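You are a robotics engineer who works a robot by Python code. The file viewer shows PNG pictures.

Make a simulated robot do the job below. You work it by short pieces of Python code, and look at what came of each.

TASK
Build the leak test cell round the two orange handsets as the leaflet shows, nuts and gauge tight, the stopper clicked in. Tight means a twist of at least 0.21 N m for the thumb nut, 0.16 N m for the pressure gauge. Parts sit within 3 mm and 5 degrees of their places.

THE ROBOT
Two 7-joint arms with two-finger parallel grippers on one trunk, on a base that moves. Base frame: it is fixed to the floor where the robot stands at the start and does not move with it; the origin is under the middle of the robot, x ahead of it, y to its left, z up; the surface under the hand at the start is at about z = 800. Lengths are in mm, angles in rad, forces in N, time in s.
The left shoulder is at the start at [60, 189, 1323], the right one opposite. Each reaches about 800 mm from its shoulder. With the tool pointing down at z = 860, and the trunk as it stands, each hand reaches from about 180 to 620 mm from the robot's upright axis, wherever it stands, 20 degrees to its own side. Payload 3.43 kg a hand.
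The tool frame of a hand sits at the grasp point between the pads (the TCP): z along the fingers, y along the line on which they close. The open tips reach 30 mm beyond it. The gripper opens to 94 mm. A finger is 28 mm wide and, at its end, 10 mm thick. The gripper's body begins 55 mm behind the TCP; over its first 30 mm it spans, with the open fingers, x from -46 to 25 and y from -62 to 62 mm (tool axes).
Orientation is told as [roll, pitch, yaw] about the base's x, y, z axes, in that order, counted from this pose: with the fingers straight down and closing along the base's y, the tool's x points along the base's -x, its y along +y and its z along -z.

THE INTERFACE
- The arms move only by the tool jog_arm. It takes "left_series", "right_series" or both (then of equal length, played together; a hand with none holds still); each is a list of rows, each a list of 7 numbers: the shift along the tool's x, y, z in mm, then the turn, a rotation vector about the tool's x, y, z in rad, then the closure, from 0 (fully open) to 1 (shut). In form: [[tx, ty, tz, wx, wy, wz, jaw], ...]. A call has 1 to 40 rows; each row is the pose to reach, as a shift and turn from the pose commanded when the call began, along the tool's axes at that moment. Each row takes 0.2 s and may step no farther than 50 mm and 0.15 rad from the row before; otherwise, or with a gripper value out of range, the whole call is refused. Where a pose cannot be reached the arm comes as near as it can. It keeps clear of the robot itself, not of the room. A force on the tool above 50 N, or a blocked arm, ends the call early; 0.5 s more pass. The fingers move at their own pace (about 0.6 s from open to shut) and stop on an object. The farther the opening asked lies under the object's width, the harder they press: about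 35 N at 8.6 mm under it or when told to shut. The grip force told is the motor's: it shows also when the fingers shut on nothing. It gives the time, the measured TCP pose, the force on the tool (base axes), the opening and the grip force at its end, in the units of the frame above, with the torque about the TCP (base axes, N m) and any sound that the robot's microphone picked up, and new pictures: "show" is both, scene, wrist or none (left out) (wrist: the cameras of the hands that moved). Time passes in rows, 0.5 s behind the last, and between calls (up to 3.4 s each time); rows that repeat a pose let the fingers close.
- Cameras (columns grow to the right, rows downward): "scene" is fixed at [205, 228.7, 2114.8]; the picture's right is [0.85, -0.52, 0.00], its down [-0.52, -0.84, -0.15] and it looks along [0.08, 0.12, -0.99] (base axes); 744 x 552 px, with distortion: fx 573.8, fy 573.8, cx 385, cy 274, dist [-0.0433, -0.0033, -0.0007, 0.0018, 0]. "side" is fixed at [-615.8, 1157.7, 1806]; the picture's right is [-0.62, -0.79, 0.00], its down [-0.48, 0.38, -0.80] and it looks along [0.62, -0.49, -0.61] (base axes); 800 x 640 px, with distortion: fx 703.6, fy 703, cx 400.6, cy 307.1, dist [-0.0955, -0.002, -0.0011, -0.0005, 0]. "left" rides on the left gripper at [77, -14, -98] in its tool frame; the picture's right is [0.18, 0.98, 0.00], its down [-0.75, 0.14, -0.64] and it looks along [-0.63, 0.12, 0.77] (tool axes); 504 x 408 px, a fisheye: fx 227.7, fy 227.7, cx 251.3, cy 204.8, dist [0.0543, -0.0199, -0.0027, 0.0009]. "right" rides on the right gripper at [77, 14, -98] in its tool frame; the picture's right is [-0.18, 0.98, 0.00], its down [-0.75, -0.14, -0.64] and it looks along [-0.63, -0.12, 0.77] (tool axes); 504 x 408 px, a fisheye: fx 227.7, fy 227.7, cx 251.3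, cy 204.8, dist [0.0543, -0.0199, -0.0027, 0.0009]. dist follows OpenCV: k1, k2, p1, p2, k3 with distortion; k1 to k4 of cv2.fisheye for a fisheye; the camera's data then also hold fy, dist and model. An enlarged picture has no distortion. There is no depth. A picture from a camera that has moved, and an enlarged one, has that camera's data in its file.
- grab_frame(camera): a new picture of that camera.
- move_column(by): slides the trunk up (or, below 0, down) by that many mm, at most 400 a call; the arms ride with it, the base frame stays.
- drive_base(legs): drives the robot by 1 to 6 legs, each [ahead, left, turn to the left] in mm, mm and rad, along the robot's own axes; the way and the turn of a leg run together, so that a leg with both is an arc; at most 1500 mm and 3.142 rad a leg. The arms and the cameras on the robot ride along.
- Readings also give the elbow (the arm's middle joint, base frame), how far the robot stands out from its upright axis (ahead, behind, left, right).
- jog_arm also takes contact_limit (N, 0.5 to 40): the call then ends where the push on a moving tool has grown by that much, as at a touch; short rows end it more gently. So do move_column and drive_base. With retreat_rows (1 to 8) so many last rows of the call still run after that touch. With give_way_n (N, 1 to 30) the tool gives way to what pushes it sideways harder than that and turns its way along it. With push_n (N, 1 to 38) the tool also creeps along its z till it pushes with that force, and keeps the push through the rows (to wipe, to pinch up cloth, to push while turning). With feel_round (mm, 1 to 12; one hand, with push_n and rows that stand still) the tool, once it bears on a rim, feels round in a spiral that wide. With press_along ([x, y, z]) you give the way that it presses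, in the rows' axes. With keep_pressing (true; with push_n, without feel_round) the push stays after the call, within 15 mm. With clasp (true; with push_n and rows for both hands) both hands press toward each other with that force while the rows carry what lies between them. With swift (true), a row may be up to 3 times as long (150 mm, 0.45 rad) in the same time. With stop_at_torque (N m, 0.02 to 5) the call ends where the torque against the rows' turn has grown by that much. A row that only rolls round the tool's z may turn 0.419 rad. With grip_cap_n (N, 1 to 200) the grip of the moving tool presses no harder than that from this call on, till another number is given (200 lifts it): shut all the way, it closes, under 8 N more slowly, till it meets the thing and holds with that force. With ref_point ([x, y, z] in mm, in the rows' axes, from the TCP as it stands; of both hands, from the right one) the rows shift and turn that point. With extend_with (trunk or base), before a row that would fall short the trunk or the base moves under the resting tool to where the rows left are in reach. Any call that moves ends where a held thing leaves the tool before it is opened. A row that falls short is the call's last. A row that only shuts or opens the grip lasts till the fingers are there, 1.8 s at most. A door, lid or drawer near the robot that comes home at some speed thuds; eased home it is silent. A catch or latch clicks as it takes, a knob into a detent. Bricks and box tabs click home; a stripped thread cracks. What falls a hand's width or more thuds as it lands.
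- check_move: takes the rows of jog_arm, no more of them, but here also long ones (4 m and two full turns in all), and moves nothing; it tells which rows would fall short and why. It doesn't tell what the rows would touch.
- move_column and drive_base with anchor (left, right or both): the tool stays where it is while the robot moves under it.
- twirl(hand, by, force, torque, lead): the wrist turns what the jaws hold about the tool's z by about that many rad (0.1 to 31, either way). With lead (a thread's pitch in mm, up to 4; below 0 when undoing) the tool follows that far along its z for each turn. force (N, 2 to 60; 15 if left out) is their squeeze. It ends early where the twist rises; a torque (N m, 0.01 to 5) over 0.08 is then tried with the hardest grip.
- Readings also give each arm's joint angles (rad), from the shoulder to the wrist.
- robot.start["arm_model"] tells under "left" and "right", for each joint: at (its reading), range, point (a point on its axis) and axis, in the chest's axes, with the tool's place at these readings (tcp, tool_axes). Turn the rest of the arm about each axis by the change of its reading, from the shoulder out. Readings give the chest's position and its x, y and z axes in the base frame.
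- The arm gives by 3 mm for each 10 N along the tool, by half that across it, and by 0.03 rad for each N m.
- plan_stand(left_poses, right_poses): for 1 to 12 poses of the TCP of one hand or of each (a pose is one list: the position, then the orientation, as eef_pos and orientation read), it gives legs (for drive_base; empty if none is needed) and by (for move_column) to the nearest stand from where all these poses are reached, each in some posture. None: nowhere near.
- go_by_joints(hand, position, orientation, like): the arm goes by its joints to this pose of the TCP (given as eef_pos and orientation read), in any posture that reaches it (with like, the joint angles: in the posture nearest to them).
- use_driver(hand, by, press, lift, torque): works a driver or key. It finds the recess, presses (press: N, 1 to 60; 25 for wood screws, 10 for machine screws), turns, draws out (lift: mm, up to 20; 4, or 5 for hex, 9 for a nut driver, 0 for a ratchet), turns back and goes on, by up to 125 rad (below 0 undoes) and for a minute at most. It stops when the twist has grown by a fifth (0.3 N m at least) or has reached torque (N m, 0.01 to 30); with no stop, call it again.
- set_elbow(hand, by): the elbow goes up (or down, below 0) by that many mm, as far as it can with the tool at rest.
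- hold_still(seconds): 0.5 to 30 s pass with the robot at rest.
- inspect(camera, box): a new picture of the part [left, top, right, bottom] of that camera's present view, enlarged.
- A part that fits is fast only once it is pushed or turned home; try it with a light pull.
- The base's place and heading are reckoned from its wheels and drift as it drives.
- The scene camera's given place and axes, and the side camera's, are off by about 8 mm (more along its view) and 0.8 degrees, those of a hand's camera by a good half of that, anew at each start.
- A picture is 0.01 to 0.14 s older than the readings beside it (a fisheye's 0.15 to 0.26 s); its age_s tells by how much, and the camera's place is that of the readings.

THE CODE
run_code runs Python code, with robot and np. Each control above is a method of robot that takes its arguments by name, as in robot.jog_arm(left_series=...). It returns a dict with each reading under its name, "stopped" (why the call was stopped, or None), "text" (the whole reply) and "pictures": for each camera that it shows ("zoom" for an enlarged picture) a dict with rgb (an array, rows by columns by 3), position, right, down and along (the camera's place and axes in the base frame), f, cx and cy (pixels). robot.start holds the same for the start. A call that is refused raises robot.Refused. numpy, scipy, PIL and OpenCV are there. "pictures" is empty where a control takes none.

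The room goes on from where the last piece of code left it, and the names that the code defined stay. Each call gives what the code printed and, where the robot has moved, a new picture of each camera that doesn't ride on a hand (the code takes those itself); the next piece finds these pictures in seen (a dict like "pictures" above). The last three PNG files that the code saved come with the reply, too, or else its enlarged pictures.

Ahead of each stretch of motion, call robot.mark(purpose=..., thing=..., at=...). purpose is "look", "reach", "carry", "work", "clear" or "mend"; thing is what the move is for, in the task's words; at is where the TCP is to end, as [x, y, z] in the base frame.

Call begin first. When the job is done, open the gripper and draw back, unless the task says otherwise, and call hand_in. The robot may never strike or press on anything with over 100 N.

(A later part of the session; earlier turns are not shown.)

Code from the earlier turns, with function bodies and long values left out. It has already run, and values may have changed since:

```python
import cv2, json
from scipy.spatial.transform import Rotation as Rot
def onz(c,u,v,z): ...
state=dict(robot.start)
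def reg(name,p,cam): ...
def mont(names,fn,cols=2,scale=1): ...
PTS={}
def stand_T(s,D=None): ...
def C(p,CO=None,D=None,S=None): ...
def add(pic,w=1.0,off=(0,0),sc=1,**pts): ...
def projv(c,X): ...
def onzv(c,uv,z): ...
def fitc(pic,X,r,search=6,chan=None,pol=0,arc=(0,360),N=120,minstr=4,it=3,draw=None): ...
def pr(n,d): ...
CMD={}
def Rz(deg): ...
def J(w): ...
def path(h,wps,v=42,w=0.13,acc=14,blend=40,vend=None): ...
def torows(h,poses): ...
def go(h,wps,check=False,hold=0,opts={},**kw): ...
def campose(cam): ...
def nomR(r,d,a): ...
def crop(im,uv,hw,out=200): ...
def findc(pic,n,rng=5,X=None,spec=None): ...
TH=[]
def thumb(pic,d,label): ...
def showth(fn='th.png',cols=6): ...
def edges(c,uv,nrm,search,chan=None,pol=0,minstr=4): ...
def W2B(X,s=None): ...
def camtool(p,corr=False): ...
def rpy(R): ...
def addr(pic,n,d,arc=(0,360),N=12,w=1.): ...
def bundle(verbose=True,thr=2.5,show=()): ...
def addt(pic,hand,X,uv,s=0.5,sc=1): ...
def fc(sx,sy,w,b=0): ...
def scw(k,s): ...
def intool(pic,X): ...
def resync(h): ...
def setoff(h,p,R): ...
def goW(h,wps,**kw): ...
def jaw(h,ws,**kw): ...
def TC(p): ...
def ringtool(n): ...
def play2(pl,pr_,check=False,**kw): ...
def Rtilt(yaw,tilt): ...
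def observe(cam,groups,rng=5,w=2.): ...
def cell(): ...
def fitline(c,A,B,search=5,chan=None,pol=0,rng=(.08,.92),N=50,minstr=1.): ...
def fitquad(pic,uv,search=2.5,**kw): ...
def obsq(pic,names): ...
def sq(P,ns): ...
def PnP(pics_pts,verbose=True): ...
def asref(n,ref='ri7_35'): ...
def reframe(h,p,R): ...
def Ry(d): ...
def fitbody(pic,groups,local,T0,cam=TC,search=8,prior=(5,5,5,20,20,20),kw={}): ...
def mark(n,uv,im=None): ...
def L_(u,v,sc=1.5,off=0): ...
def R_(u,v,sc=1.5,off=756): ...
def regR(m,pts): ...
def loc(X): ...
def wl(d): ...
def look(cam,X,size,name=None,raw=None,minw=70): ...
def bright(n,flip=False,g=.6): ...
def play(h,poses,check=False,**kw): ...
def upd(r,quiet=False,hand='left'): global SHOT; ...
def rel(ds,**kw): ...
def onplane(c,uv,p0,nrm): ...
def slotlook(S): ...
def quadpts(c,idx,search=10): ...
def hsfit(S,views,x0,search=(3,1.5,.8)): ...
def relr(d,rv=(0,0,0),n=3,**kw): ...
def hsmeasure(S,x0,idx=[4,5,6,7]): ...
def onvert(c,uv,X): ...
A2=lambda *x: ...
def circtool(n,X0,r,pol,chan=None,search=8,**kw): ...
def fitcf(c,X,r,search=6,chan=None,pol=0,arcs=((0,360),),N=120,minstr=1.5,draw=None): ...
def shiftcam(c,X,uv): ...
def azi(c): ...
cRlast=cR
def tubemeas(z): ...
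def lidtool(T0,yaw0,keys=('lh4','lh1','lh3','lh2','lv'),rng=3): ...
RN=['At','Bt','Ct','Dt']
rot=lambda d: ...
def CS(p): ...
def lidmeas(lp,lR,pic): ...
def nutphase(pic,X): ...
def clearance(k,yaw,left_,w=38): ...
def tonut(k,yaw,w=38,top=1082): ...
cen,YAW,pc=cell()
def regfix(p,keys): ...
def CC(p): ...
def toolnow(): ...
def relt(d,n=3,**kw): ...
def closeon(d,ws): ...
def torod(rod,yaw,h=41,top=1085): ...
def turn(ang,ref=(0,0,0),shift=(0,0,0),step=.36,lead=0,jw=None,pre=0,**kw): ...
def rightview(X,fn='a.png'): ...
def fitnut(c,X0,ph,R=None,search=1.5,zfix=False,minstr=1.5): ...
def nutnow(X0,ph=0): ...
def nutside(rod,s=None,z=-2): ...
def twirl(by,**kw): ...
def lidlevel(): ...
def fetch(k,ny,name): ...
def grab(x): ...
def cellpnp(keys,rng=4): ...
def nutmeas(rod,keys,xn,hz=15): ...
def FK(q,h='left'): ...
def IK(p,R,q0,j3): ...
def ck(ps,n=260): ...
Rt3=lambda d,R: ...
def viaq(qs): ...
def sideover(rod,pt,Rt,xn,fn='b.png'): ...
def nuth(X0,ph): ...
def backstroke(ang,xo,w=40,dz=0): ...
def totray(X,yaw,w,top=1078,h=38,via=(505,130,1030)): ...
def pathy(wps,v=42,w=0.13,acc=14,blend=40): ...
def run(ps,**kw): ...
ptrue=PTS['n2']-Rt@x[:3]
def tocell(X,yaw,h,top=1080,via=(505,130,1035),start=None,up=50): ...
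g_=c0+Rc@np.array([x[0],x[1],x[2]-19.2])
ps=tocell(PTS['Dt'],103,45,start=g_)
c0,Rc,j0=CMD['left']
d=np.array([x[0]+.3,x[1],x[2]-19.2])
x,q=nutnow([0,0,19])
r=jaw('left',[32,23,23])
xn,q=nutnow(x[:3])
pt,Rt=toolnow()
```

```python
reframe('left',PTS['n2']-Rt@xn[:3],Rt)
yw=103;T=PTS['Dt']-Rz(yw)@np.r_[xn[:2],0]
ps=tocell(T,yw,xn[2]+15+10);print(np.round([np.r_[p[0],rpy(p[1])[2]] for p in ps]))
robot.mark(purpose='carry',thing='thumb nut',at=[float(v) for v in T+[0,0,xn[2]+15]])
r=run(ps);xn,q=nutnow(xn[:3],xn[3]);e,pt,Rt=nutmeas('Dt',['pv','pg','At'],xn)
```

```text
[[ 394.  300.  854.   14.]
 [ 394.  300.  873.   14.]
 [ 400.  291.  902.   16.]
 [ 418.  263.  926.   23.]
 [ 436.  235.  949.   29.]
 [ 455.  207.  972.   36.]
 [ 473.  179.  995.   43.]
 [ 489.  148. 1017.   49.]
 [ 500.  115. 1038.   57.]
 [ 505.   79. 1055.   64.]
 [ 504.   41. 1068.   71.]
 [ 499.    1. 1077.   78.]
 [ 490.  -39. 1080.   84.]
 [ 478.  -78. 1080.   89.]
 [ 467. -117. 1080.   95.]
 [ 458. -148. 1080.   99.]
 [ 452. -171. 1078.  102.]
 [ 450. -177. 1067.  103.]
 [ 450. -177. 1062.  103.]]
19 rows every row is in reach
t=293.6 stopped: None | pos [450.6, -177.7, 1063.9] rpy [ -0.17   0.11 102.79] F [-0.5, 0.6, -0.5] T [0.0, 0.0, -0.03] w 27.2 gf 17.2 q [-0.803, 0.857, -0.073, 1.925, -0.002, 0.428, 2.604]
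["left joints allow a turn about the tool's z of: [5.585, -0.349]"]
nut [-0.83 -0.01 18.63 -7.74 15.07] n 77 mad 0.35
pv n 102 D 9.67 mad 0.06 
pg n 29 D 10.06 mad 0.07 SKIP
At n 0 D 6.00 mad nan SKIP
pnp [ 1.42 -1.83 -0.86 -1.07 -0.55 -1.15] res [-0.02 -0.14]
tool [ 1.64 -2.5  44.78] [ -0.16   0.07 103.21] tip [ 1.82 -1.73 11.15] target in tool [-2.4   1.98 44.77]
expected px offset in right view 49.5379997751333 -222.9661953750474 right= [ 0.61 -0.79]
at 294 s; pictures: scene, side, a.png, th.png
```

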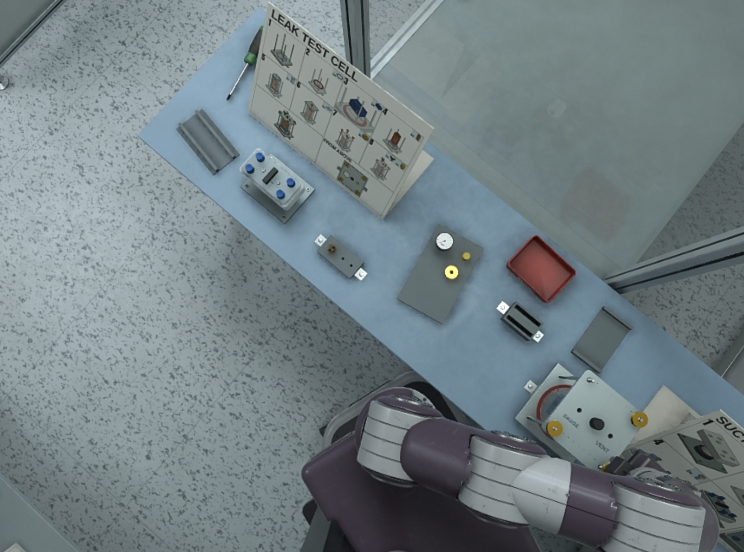

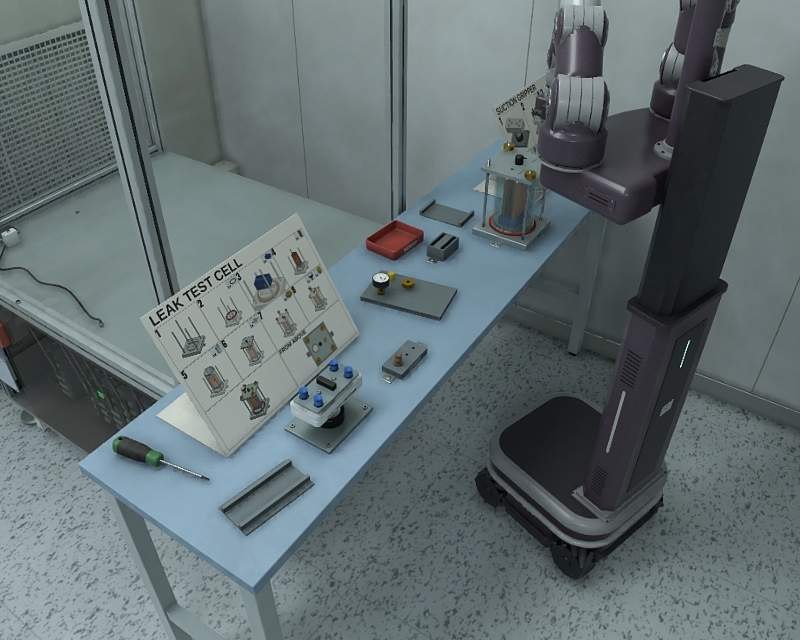

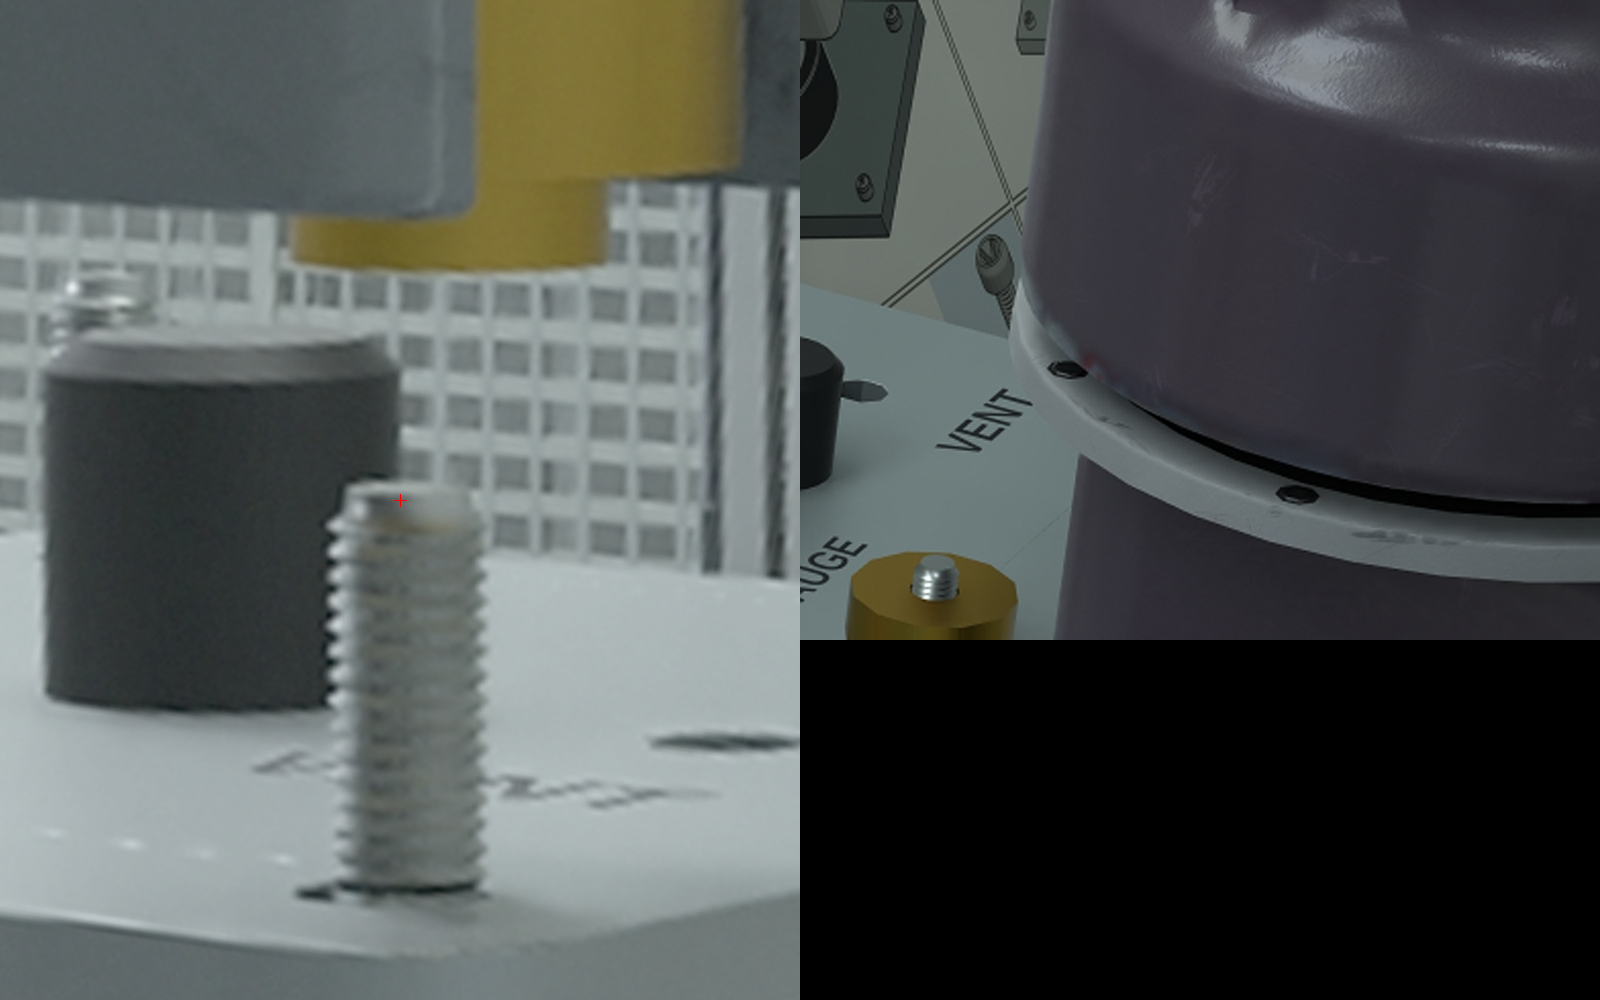

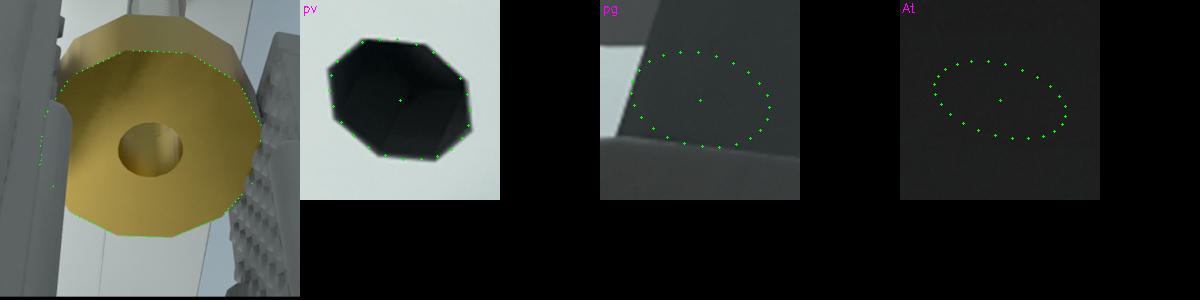

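```python
d=np.array([-1.6,1.4,-9.9])
r=rel([d*np.array([.8,.8,.45]),d*np.array([1,1,.85]),d])
e,pt,Rt=nutmeas('Dt',['pv','Bt','Ct'],xn)
```

```text
t=294.4 stopped: None | pos [448.6, -178.8, 1054.3] rpy [ -0.17   0.11 102.79] F [1.4, 0.0, -0.2] T [-0.04, 0.0, -0.01] w 27.2 gf 17.3 q [-0.805, 0.874, -0.063, 1.922, -0.002, 0.403, 2.608]
pv n 100 D 9.56 mad 0.06 
Bt n 120 D 6.00 mad 0.17 
Ct n 0 D 6.00 mad nan SKIP
pnp [ 0.22  1.43  0.48 -0.76 -1.3   1.6 ] res [ 0.01 -0.72 -0.06  0.71]
tool [ 0.29  0.55 36.38] [ -0.21   0.09 103.25] tip [0.5  1.31 2.75] target in tool [ 0.52  0.38 36.38]
expected px offset in right view -14.723363537533329 -54.956377229111695 right= [ 0.61 -0.79]
at 294 s; pictures: scene, side, a.png, th.png
```

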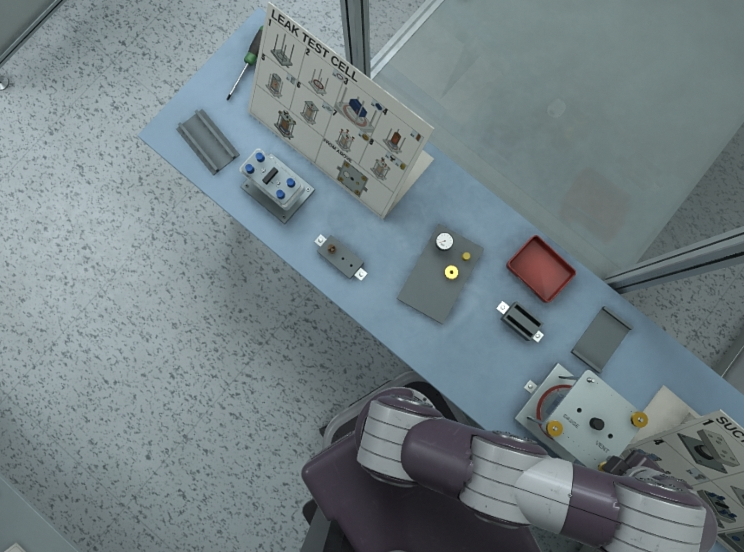

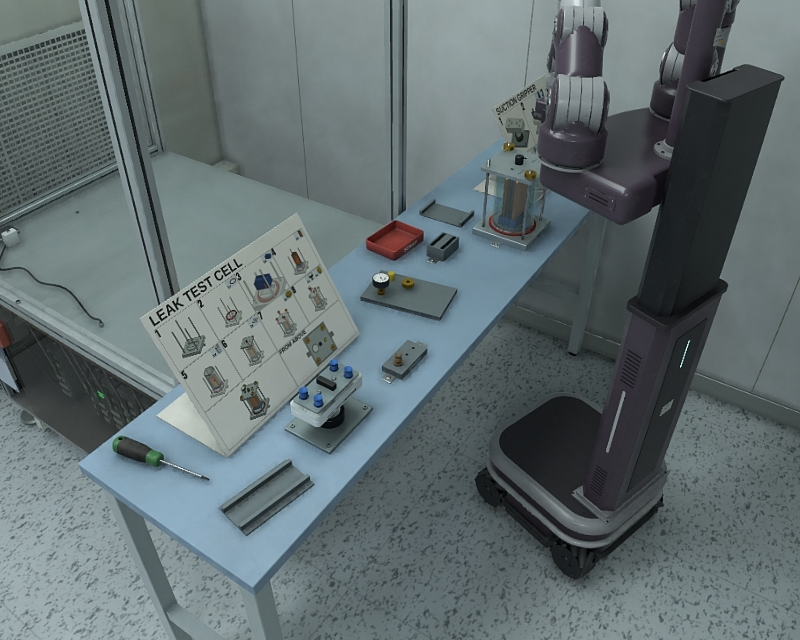

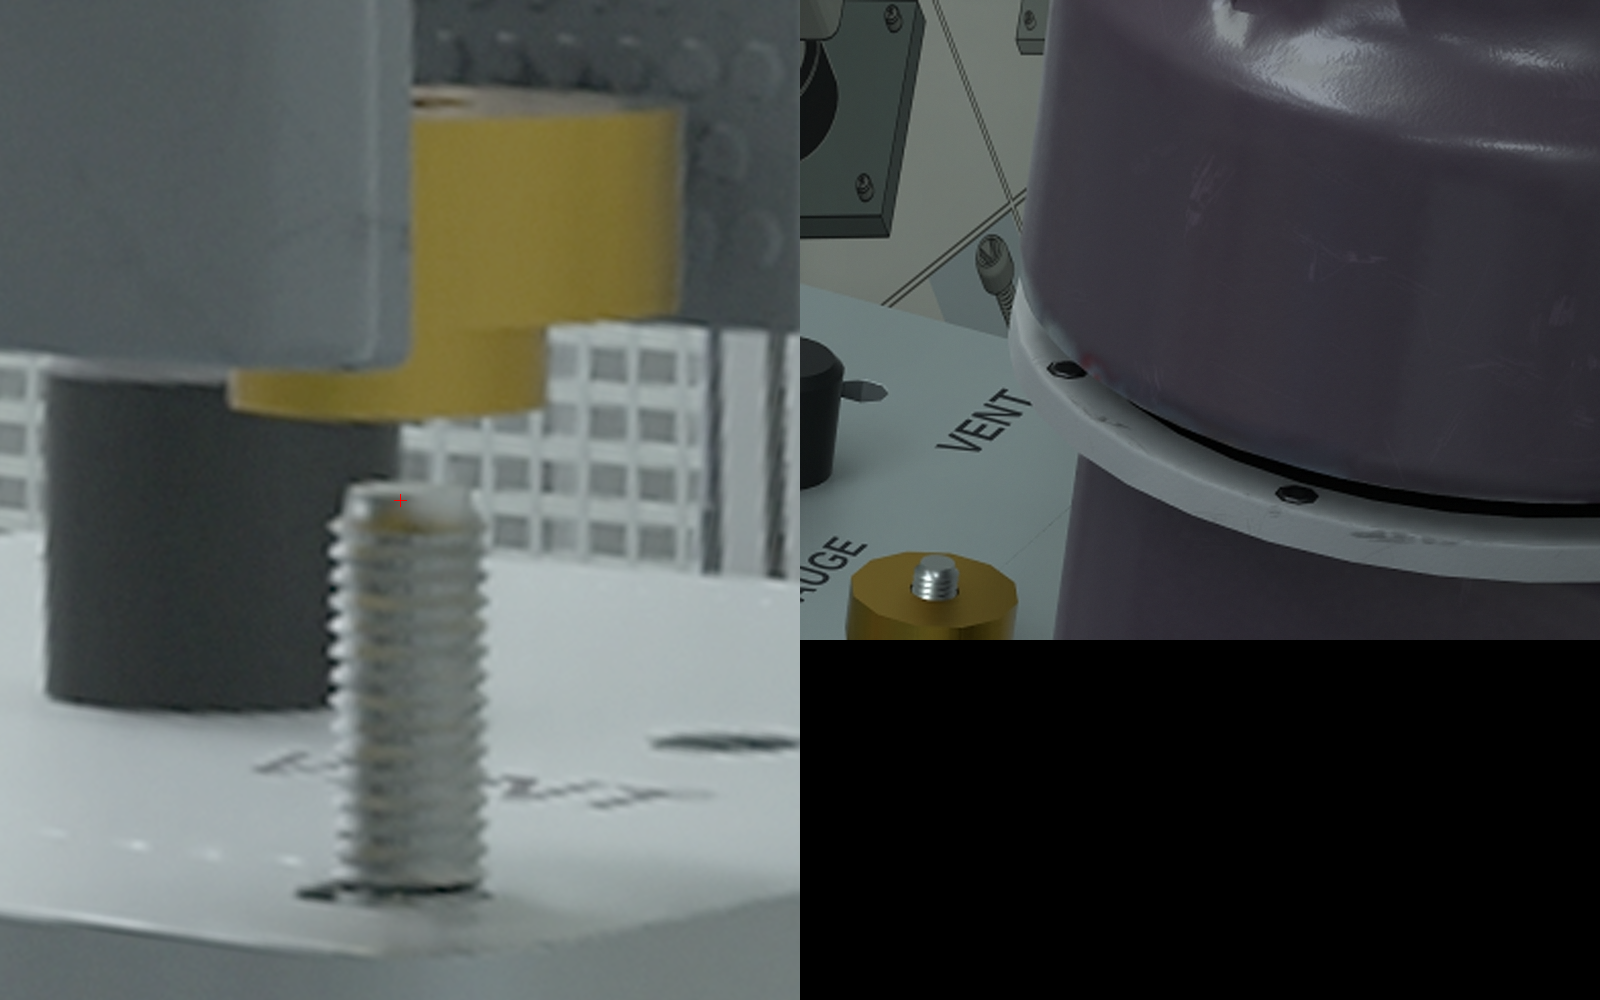

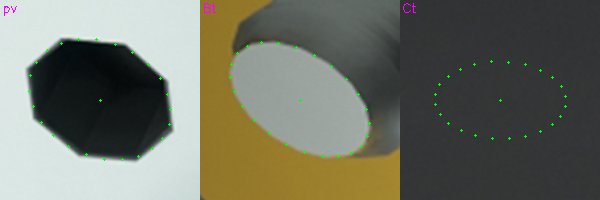

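```python
def fuse(rod,lat,z,keys,xn,hz=15):
    pt,Rt=toolnow();X=PTS[rod];tip=pt+Rt@(xn[:3]+[0,0,hz])-X;w=np.cross(X-cRlast['position'],[0,0,1]);w/=np.linalg.norm(w)
    for k_ in keys:
        q=look('left',PTS[k_],16,minw=36);c=C(q)
        d=fitcf(q,PTS[k_],3.0,5,None,0,minstr=1) if k_ in RN else findc(q,k_,4)
        P=onz(c,*d['uv'],PTS[k_][2]-(z-tip[2]));t=tip+PTS[k_]-P
        print(k_,'tip local',Ry(YAW).T@t,'lat %.2f vs %.2f'%(t@w,lat))
fuse('Dt',-1.05,4.1,['pv','Bt'],xn)
q=look('left',PTS['Dt']-[0,0,20],40,minw=36);c=C(q);im=bright(q).copy();b=np.linspace(0,2*np.pi,24,endpoint=False)
for z,r_ in((-20.8,5),(-20.8,4),(-50,4),(-70,4)):
    for u in projv(c,PTS['Dt']+np.c_[r_*np.cos(b),r_*np.sin(b),0*b+z]): cv2.circle(im,tuple(int(round(v)) for v in u),1,(0,255,0),-1)
s=look('scene',PTS['Dt'],40,minw=30);c=CC(s);im2=bright(s).copy();a=np.radians(xn[3]+15+30*np.arange(12))
for u in projv(c,pt+(Rt@(xn[:3]+np.c_[15.05*np.cos(a),15.05*np.sin(a),0*a]).T).T): cv2.circle(im2,tuple(int(round(v)) for v in u),1,(255,0,0),-1)
for z,r_ in((-20.8,5),(-10,4)):
    for u in projv(c,PTS['Dt']+np.c_[r_*np.cos(b),r_*np.sin(b),0*b+z]): cv2.circle(im2,tuple(int(round(v)) for v in u),1,(0,255,0),-1)
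mont([cv2.resize(im,None,fx=1.8,fy=1.8),cv2.resize(im2[:,120:624],None,fx=1.8,fy=1.8)],'b.png',2)
```

```text
pv tip local [0.06 0.4  4.1 ] lat -0.28 vs -1.05
Bt tip local [-0.59  0.62  4.1 ] lat -0.85 vs -1.05
at 294 s; pictures: b.png
```

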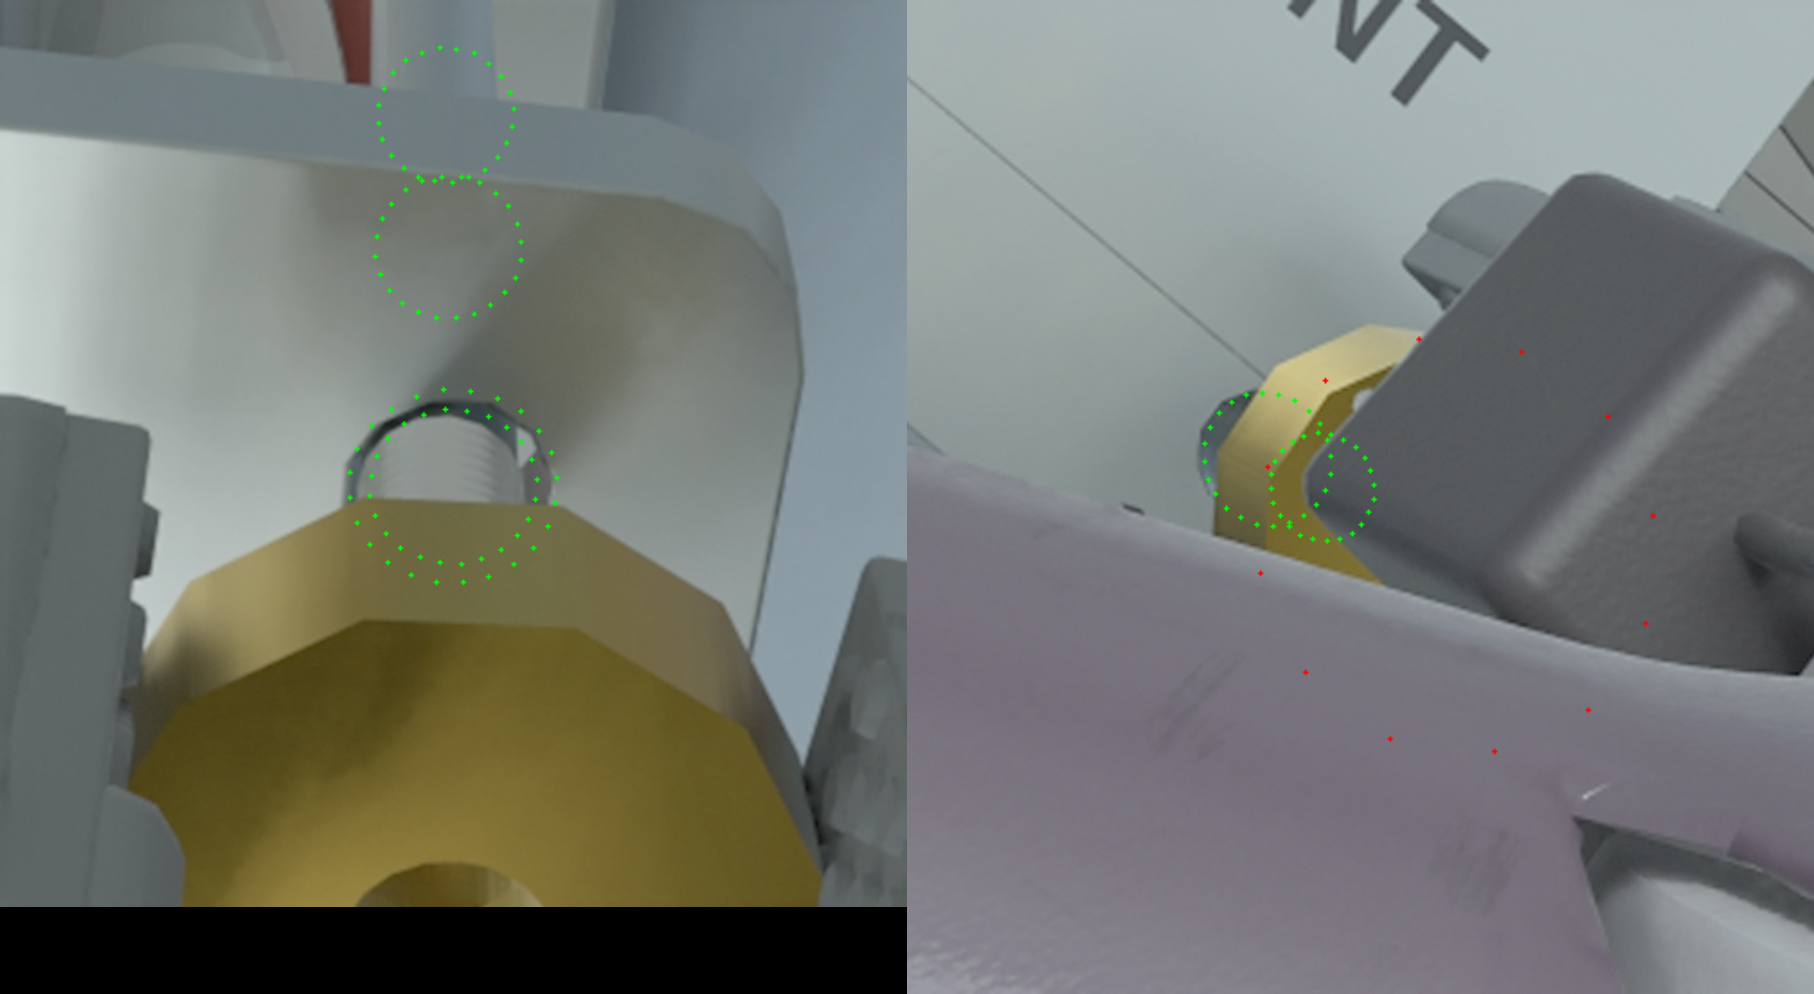

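```python
def threeview(rod,xn,hz=15):
    pt,Rt=toolnow();X=PTS[rod];rightview(X)
    q=look('left',X-[0,0,20],40,minw=36);c=TC(q);im=bright(q).copy()
    for z in np.arange(0,70,3):
        for dy in(-4,0,4):
            u=projv(c,xn[:3]+[0,0,hz]+Rt.T@[0,0,-z]+np.array([.18,.98,0])*dy)[0];cv2.circle(im,tuple(int(round(v)) for v in u),1,(0,255,0),-1)
    mont([cv2.resize(im,None,fx=1.8,fy=1.8)],'b.png',1);print('picture right in local',Ry(YAW).T@Rt@[.18,.98,0])
d=np.array([.2,-.85,-2.6])
r=rel([d*np.array([1,1,.55]),d]);threeview('Dt',xn)
```

```text
t=295.2 stopped: None | pos [448.7, -179.7, 1051.8] rpy [ -0.11   0.06 102.85] F [0.3, 0.1, -0.1] T [-0.03, -0.02, 0.01] w 27.2 gf 17.9 q [-0.806, 0.881, -0.061, 1.916, -0.002, 0.4, 2.611]
picture right in local [-0.99 -0.09 -0.  ]
at 295 s; pictures: scene, side, a.png, b.png
```

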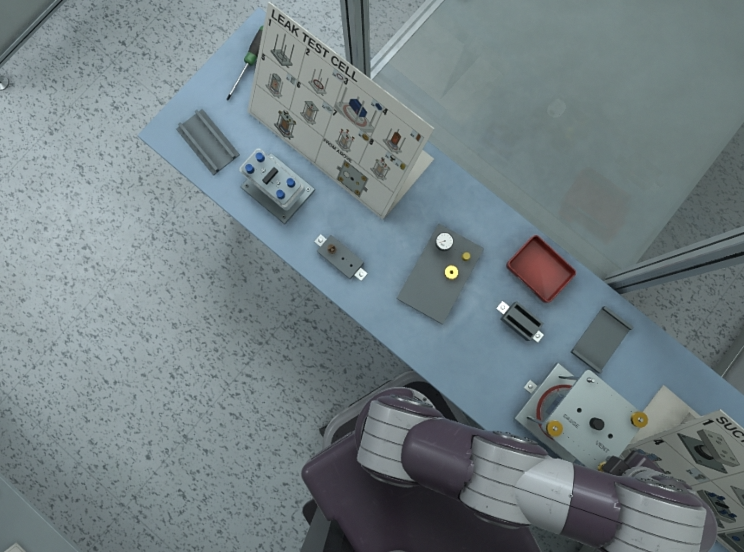

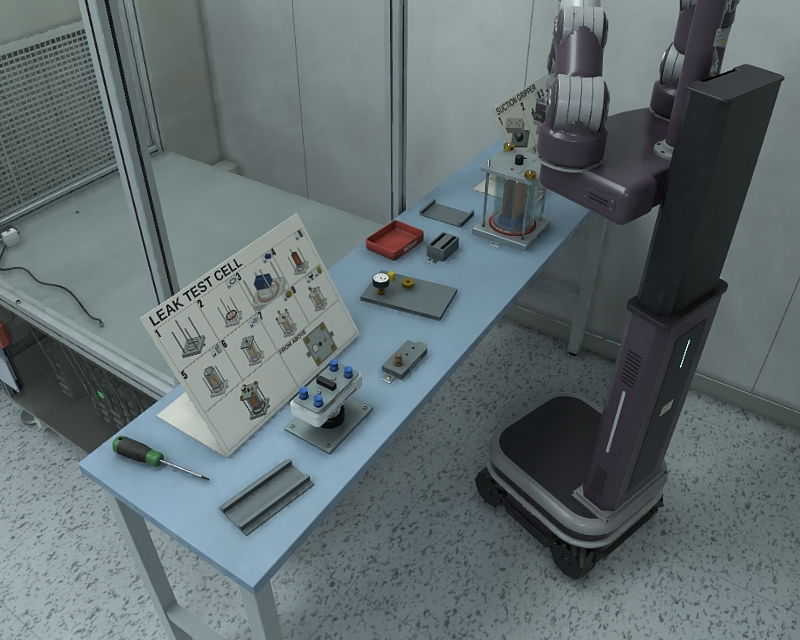

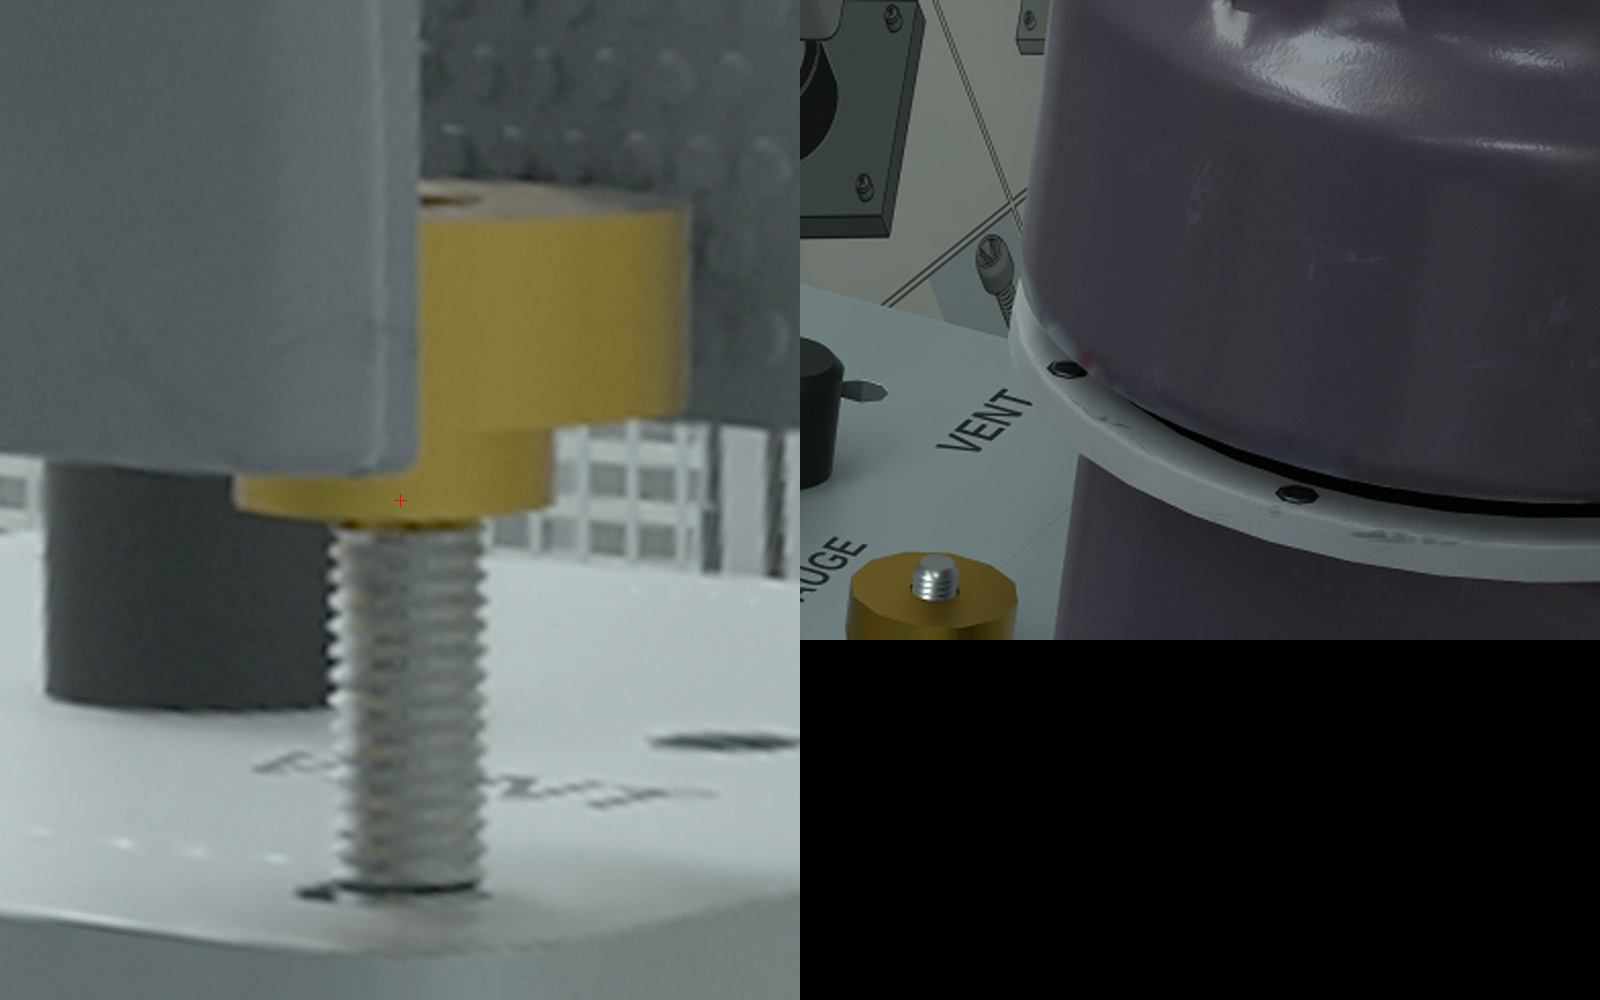

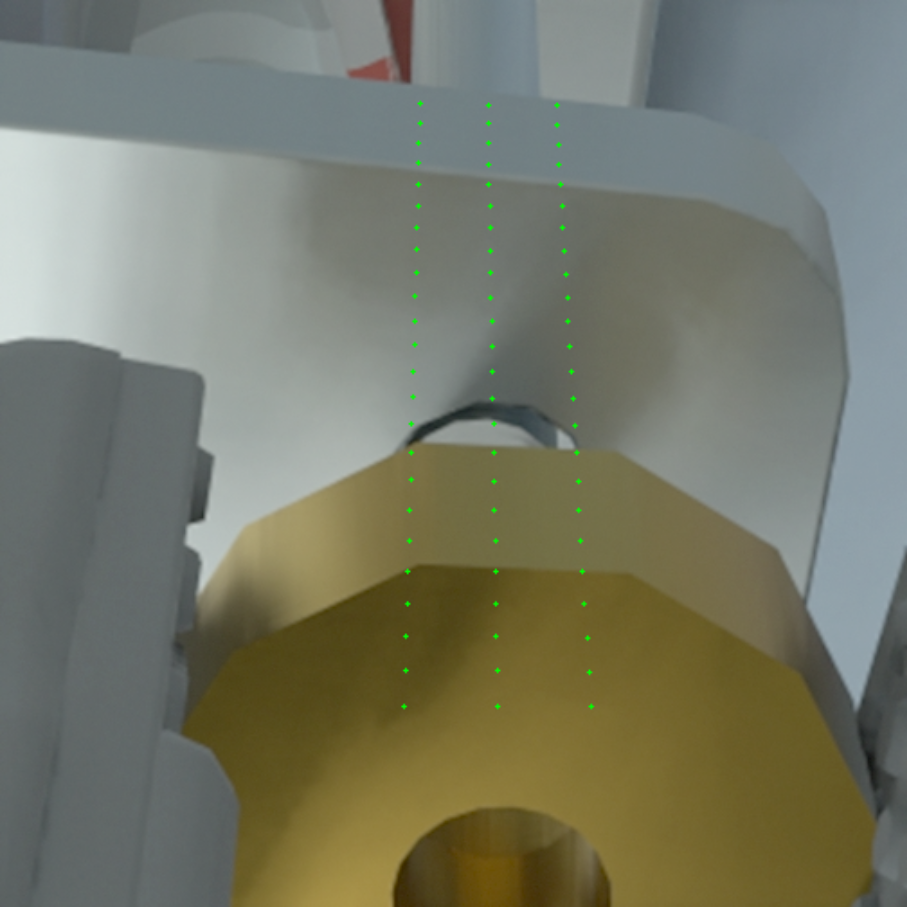

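```python
TH.clear()
robot.mark(purpose='work',thing='thumb nut',at=[float(v) for v in PTS['Dt']+[0,0,14]])
r=turn(5.236,ref=(xn[0],0,0),shift=(.5,-.35,0),step=.34,pre=2,push_n=4,stop_at_torque=.12)
m,s=rightview(PTS['Dt']);x,h,q=nuth(xn[:3],xn[3]);showth()
```

```text
t=299.6 stopped: None | pos [448.9, -177.9, 1036.2] rpy [ -0.06   0.06 162.43] F [-0.3, 2.7, 4.9] T [0.03, -0.03, 0.03] w 27.2 gf 17.4 q [-0.805, 0.85, 0.093, 1.813, -0.005, 0.384, -2.634]
nut [-1.07 -0.05 19.22 -7.87 15.07] n 79 mad 0.13
rod top in nut [ 0.    0.01 -2.02] r 3.00 n 115 mad 0.18
at 300 s; pictures: scene, side, a.png, th.png
```

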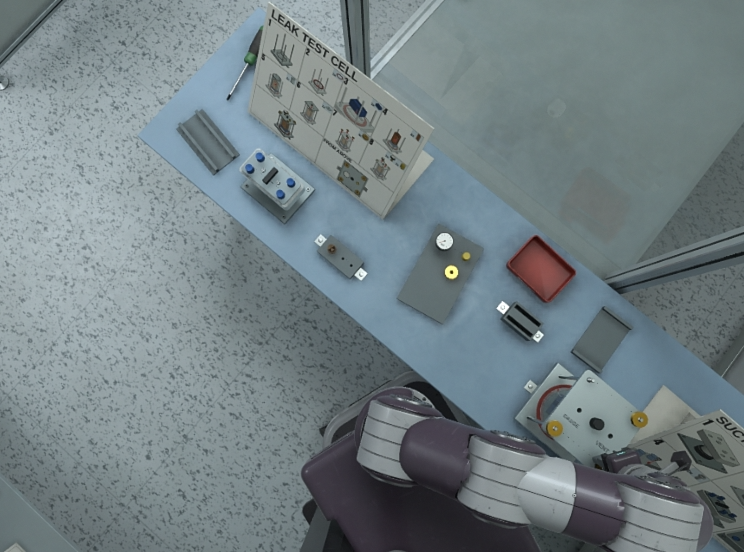

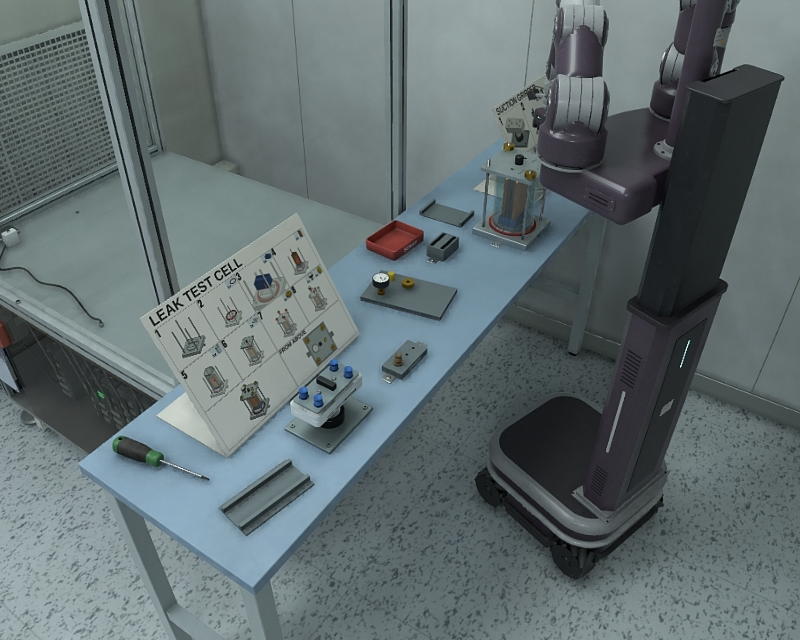

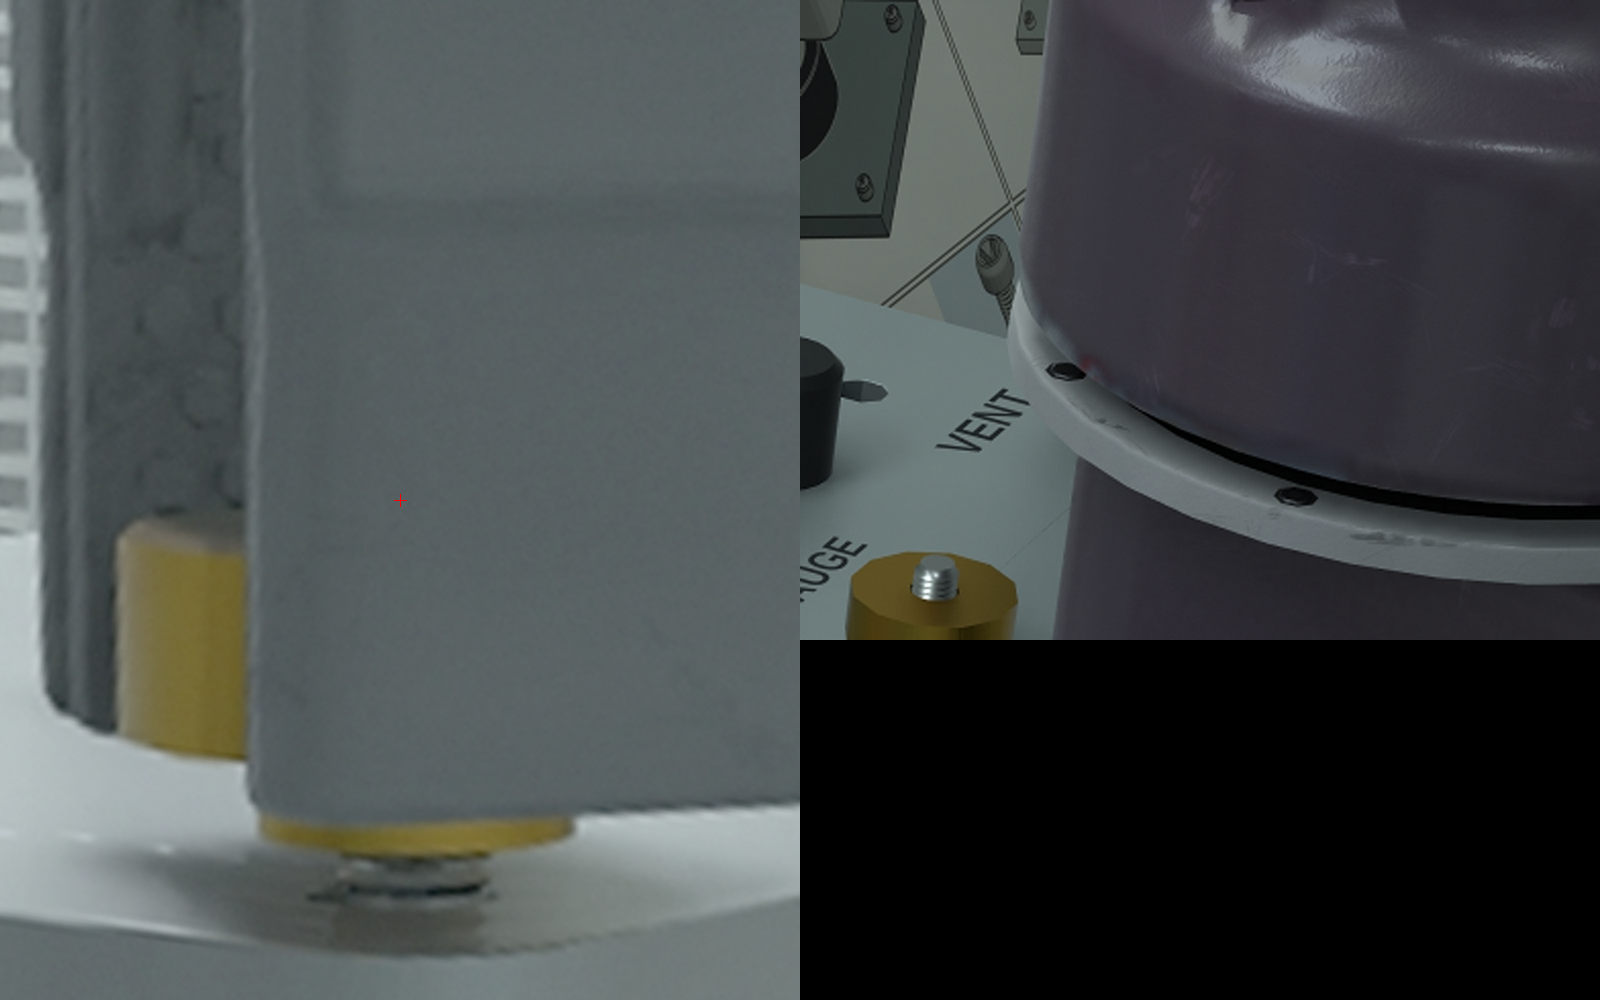

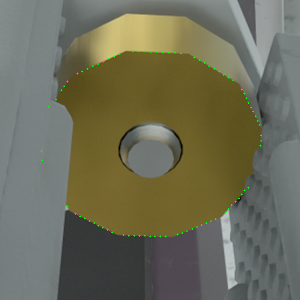

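```python
def stroke(ang,d=(0,0,0),jw=23,step=.4,lead=1.25,w0=33,**kw):
    """close on the part (after a shift d in tool axes) and turn"""
    c0,Rc,j0=CMD['left'];n_=int(np.ceil(abs(ang)/step))+1;w=np.ones(n_);w[0]=w[-1]=.5;A=np.cumsum(w)/w.sum()*ang;d=np.array(d,float)
    rows=[list(d)+[0,0,0,J(w0)],list(d)+[0,0,0,J(jw)]]+[list(d+[0,0,lead*a_/2/np.pi])+[0,0,a_,J(jw)] for a_ in A];rows=[[float(v) for v in r_] for r_ in rows]
    q0=state['left_joint angles'];r=robot.jog_arm(left_series=rows,**kw);upd(r);q1=state['left_joint angles']
    got=ang if not r['stopped'] else (q0[6]+q0[4])-(q1[6]+q1[4])
    CMD['left']=[c0+Rc@(d+[0,0,lead*got/2/np.pi]),Rc@Rot.from_rotvec([0,0,got]).as_matrix(),J(jw)];return r
def rundown(xo,goal=-5.25,n=4,ph=-7):
    x,h,q=nuth([xo[0],xo[1],18.7],ph)
    for i in range(n):
        left=(h-goal)/1.25*2*np.pi
        if left<.9: break
        a=min(5.236,left);b=5.236 if a>4.7 else np.radians(30*np.ceil(np.degrees(a)/30))
        backstroke(b,xo if i==0 else (0,0),w=39,dz=-.5 if i==0 else 0)
        x,h,q=nuth([0,0,18.7],ph);assert np.hypot(x[0],x[1])<2.2 and 16<x[2]<21.5
        r=stroke(a,(.55*x[0],.55*x[1],0),stop_at_torque=.14)
        x,h,q=nuth([0,0,18.7],ph)
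        if r['stopped']: break
    return x,h
TH.clear();x,h=rundown((-.8,0));showth()
```

```text
nut [-1.06 -0.06 19.21 -7.82 15.07] n 77 mad 0.15
rod top in nut [ 0.    0.02 -2.01] r 3.00 n 114 mad 0.18
t=304.0 stopped: None | pos [447.6, -180.0, 1034.5] rpy [ -0.11   0.29 102.67] F [-0.3, -0.1, -0.2] T [-0.03, -0.04, 0.01] w 39.0 gf 0.0 q [-0.803, 0.794, 0.201, 1.756, 0.005, 0.384, 2.597]
nut [-0.71  0.13 19.   -7.2  15.07] n 107 mad 0.13
rod top in nut [-0.   -0.   -2.09] r 3.00 n 120 mad 0.18
t=308.1 stopped: None | pos [448.2, -178.3, 1034.2] rpy [ -0.11  -0.11 162.72] F [0.1, 2.4, 0.5] T [0.01, -0.04, 0.08] w 28.6 gf 21.0 q [-0.805, 0.754, 0.288, 1.695, -0.003, 0.405, -2.628]
nut [-0.4  -0.02 18.62 -6.05 15.07] n 90 mad 0.13
rod top in nut [ 0.    0.   -3.11] r 3.00 n 120 mad 0.17
t=312.0 stopped: None | pos [448.3, -177.0, 1033.3] rpy [ -0.17   0.11 103.02] F [-0.2, -0.3, -0.5] T [0.0, -0.03, 0.01] w 38.9 gf 0.0 q [-0.805, 0.719, 0.354, 1.658, -0.003, 0.405, 2.611]
nut [-0.43  0.29 19.03 -6.87 15.07] n 109 mad 0.14
rod top in nut [ 0.    0.01 -3.22] r 3.00 n 120 mad 0.14
t=316.2 stopped: None | pos [448.4, -177.5, 1030.9] rpy [ -0.06   0.   162.61] F [-1.0, 2.7, 0.5] T [-0.02, -0.03, 0.0] w 28.8 gf 21.2 q [-0.805, 0.698, 0.407, 1.616, -0.002, 0.422, -2.632]
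nut [-0.17 -0.04 17.87 -6.68 15.07] n 92 mad 0.19
rod top in nut [ 0.    0.01 -4.15] r 3.00 n 115 mad 0.17
t=320.1 stopped: None | pos [448.4, -177.3, 1031.1] rpy [  0.06   0.   102.96] F [-0.1, -0.6, 0.7] T [0.01, 0.01, 0.01] w 39.0 gf 0.0 q [-0.801, 0.675, 0.447, 1.593, 0.007, 0.424, 2.599]
nut [-0.52 -0.3  18.79 -8.45 15.07] n 109 mad 0.09
rod top in nut [ 0.    0.01 -4.21] r 3.00 n 120 mad 0.15
t=324.0 stopped: None | pos [448.0, -177.4, 1030.5] rpy [  0.11  -0.06 162.55] F [-1.2, -1.1, -0.8] T [-0.04, 0.01, 0.02] w 27.2 gf 17.4 q [-0.803, 0.661, 0.482, 1.569, 0.003, 0.431, -2.641]
nut [ 0.13  0.   18.54 -6.96 15.07] n 79 mad 0.16
rod top in nut [ 0.    0.   -5.23] r 3.00 n 114 mad 0.21
at 324 s; pictures: scene, side, th.png
```

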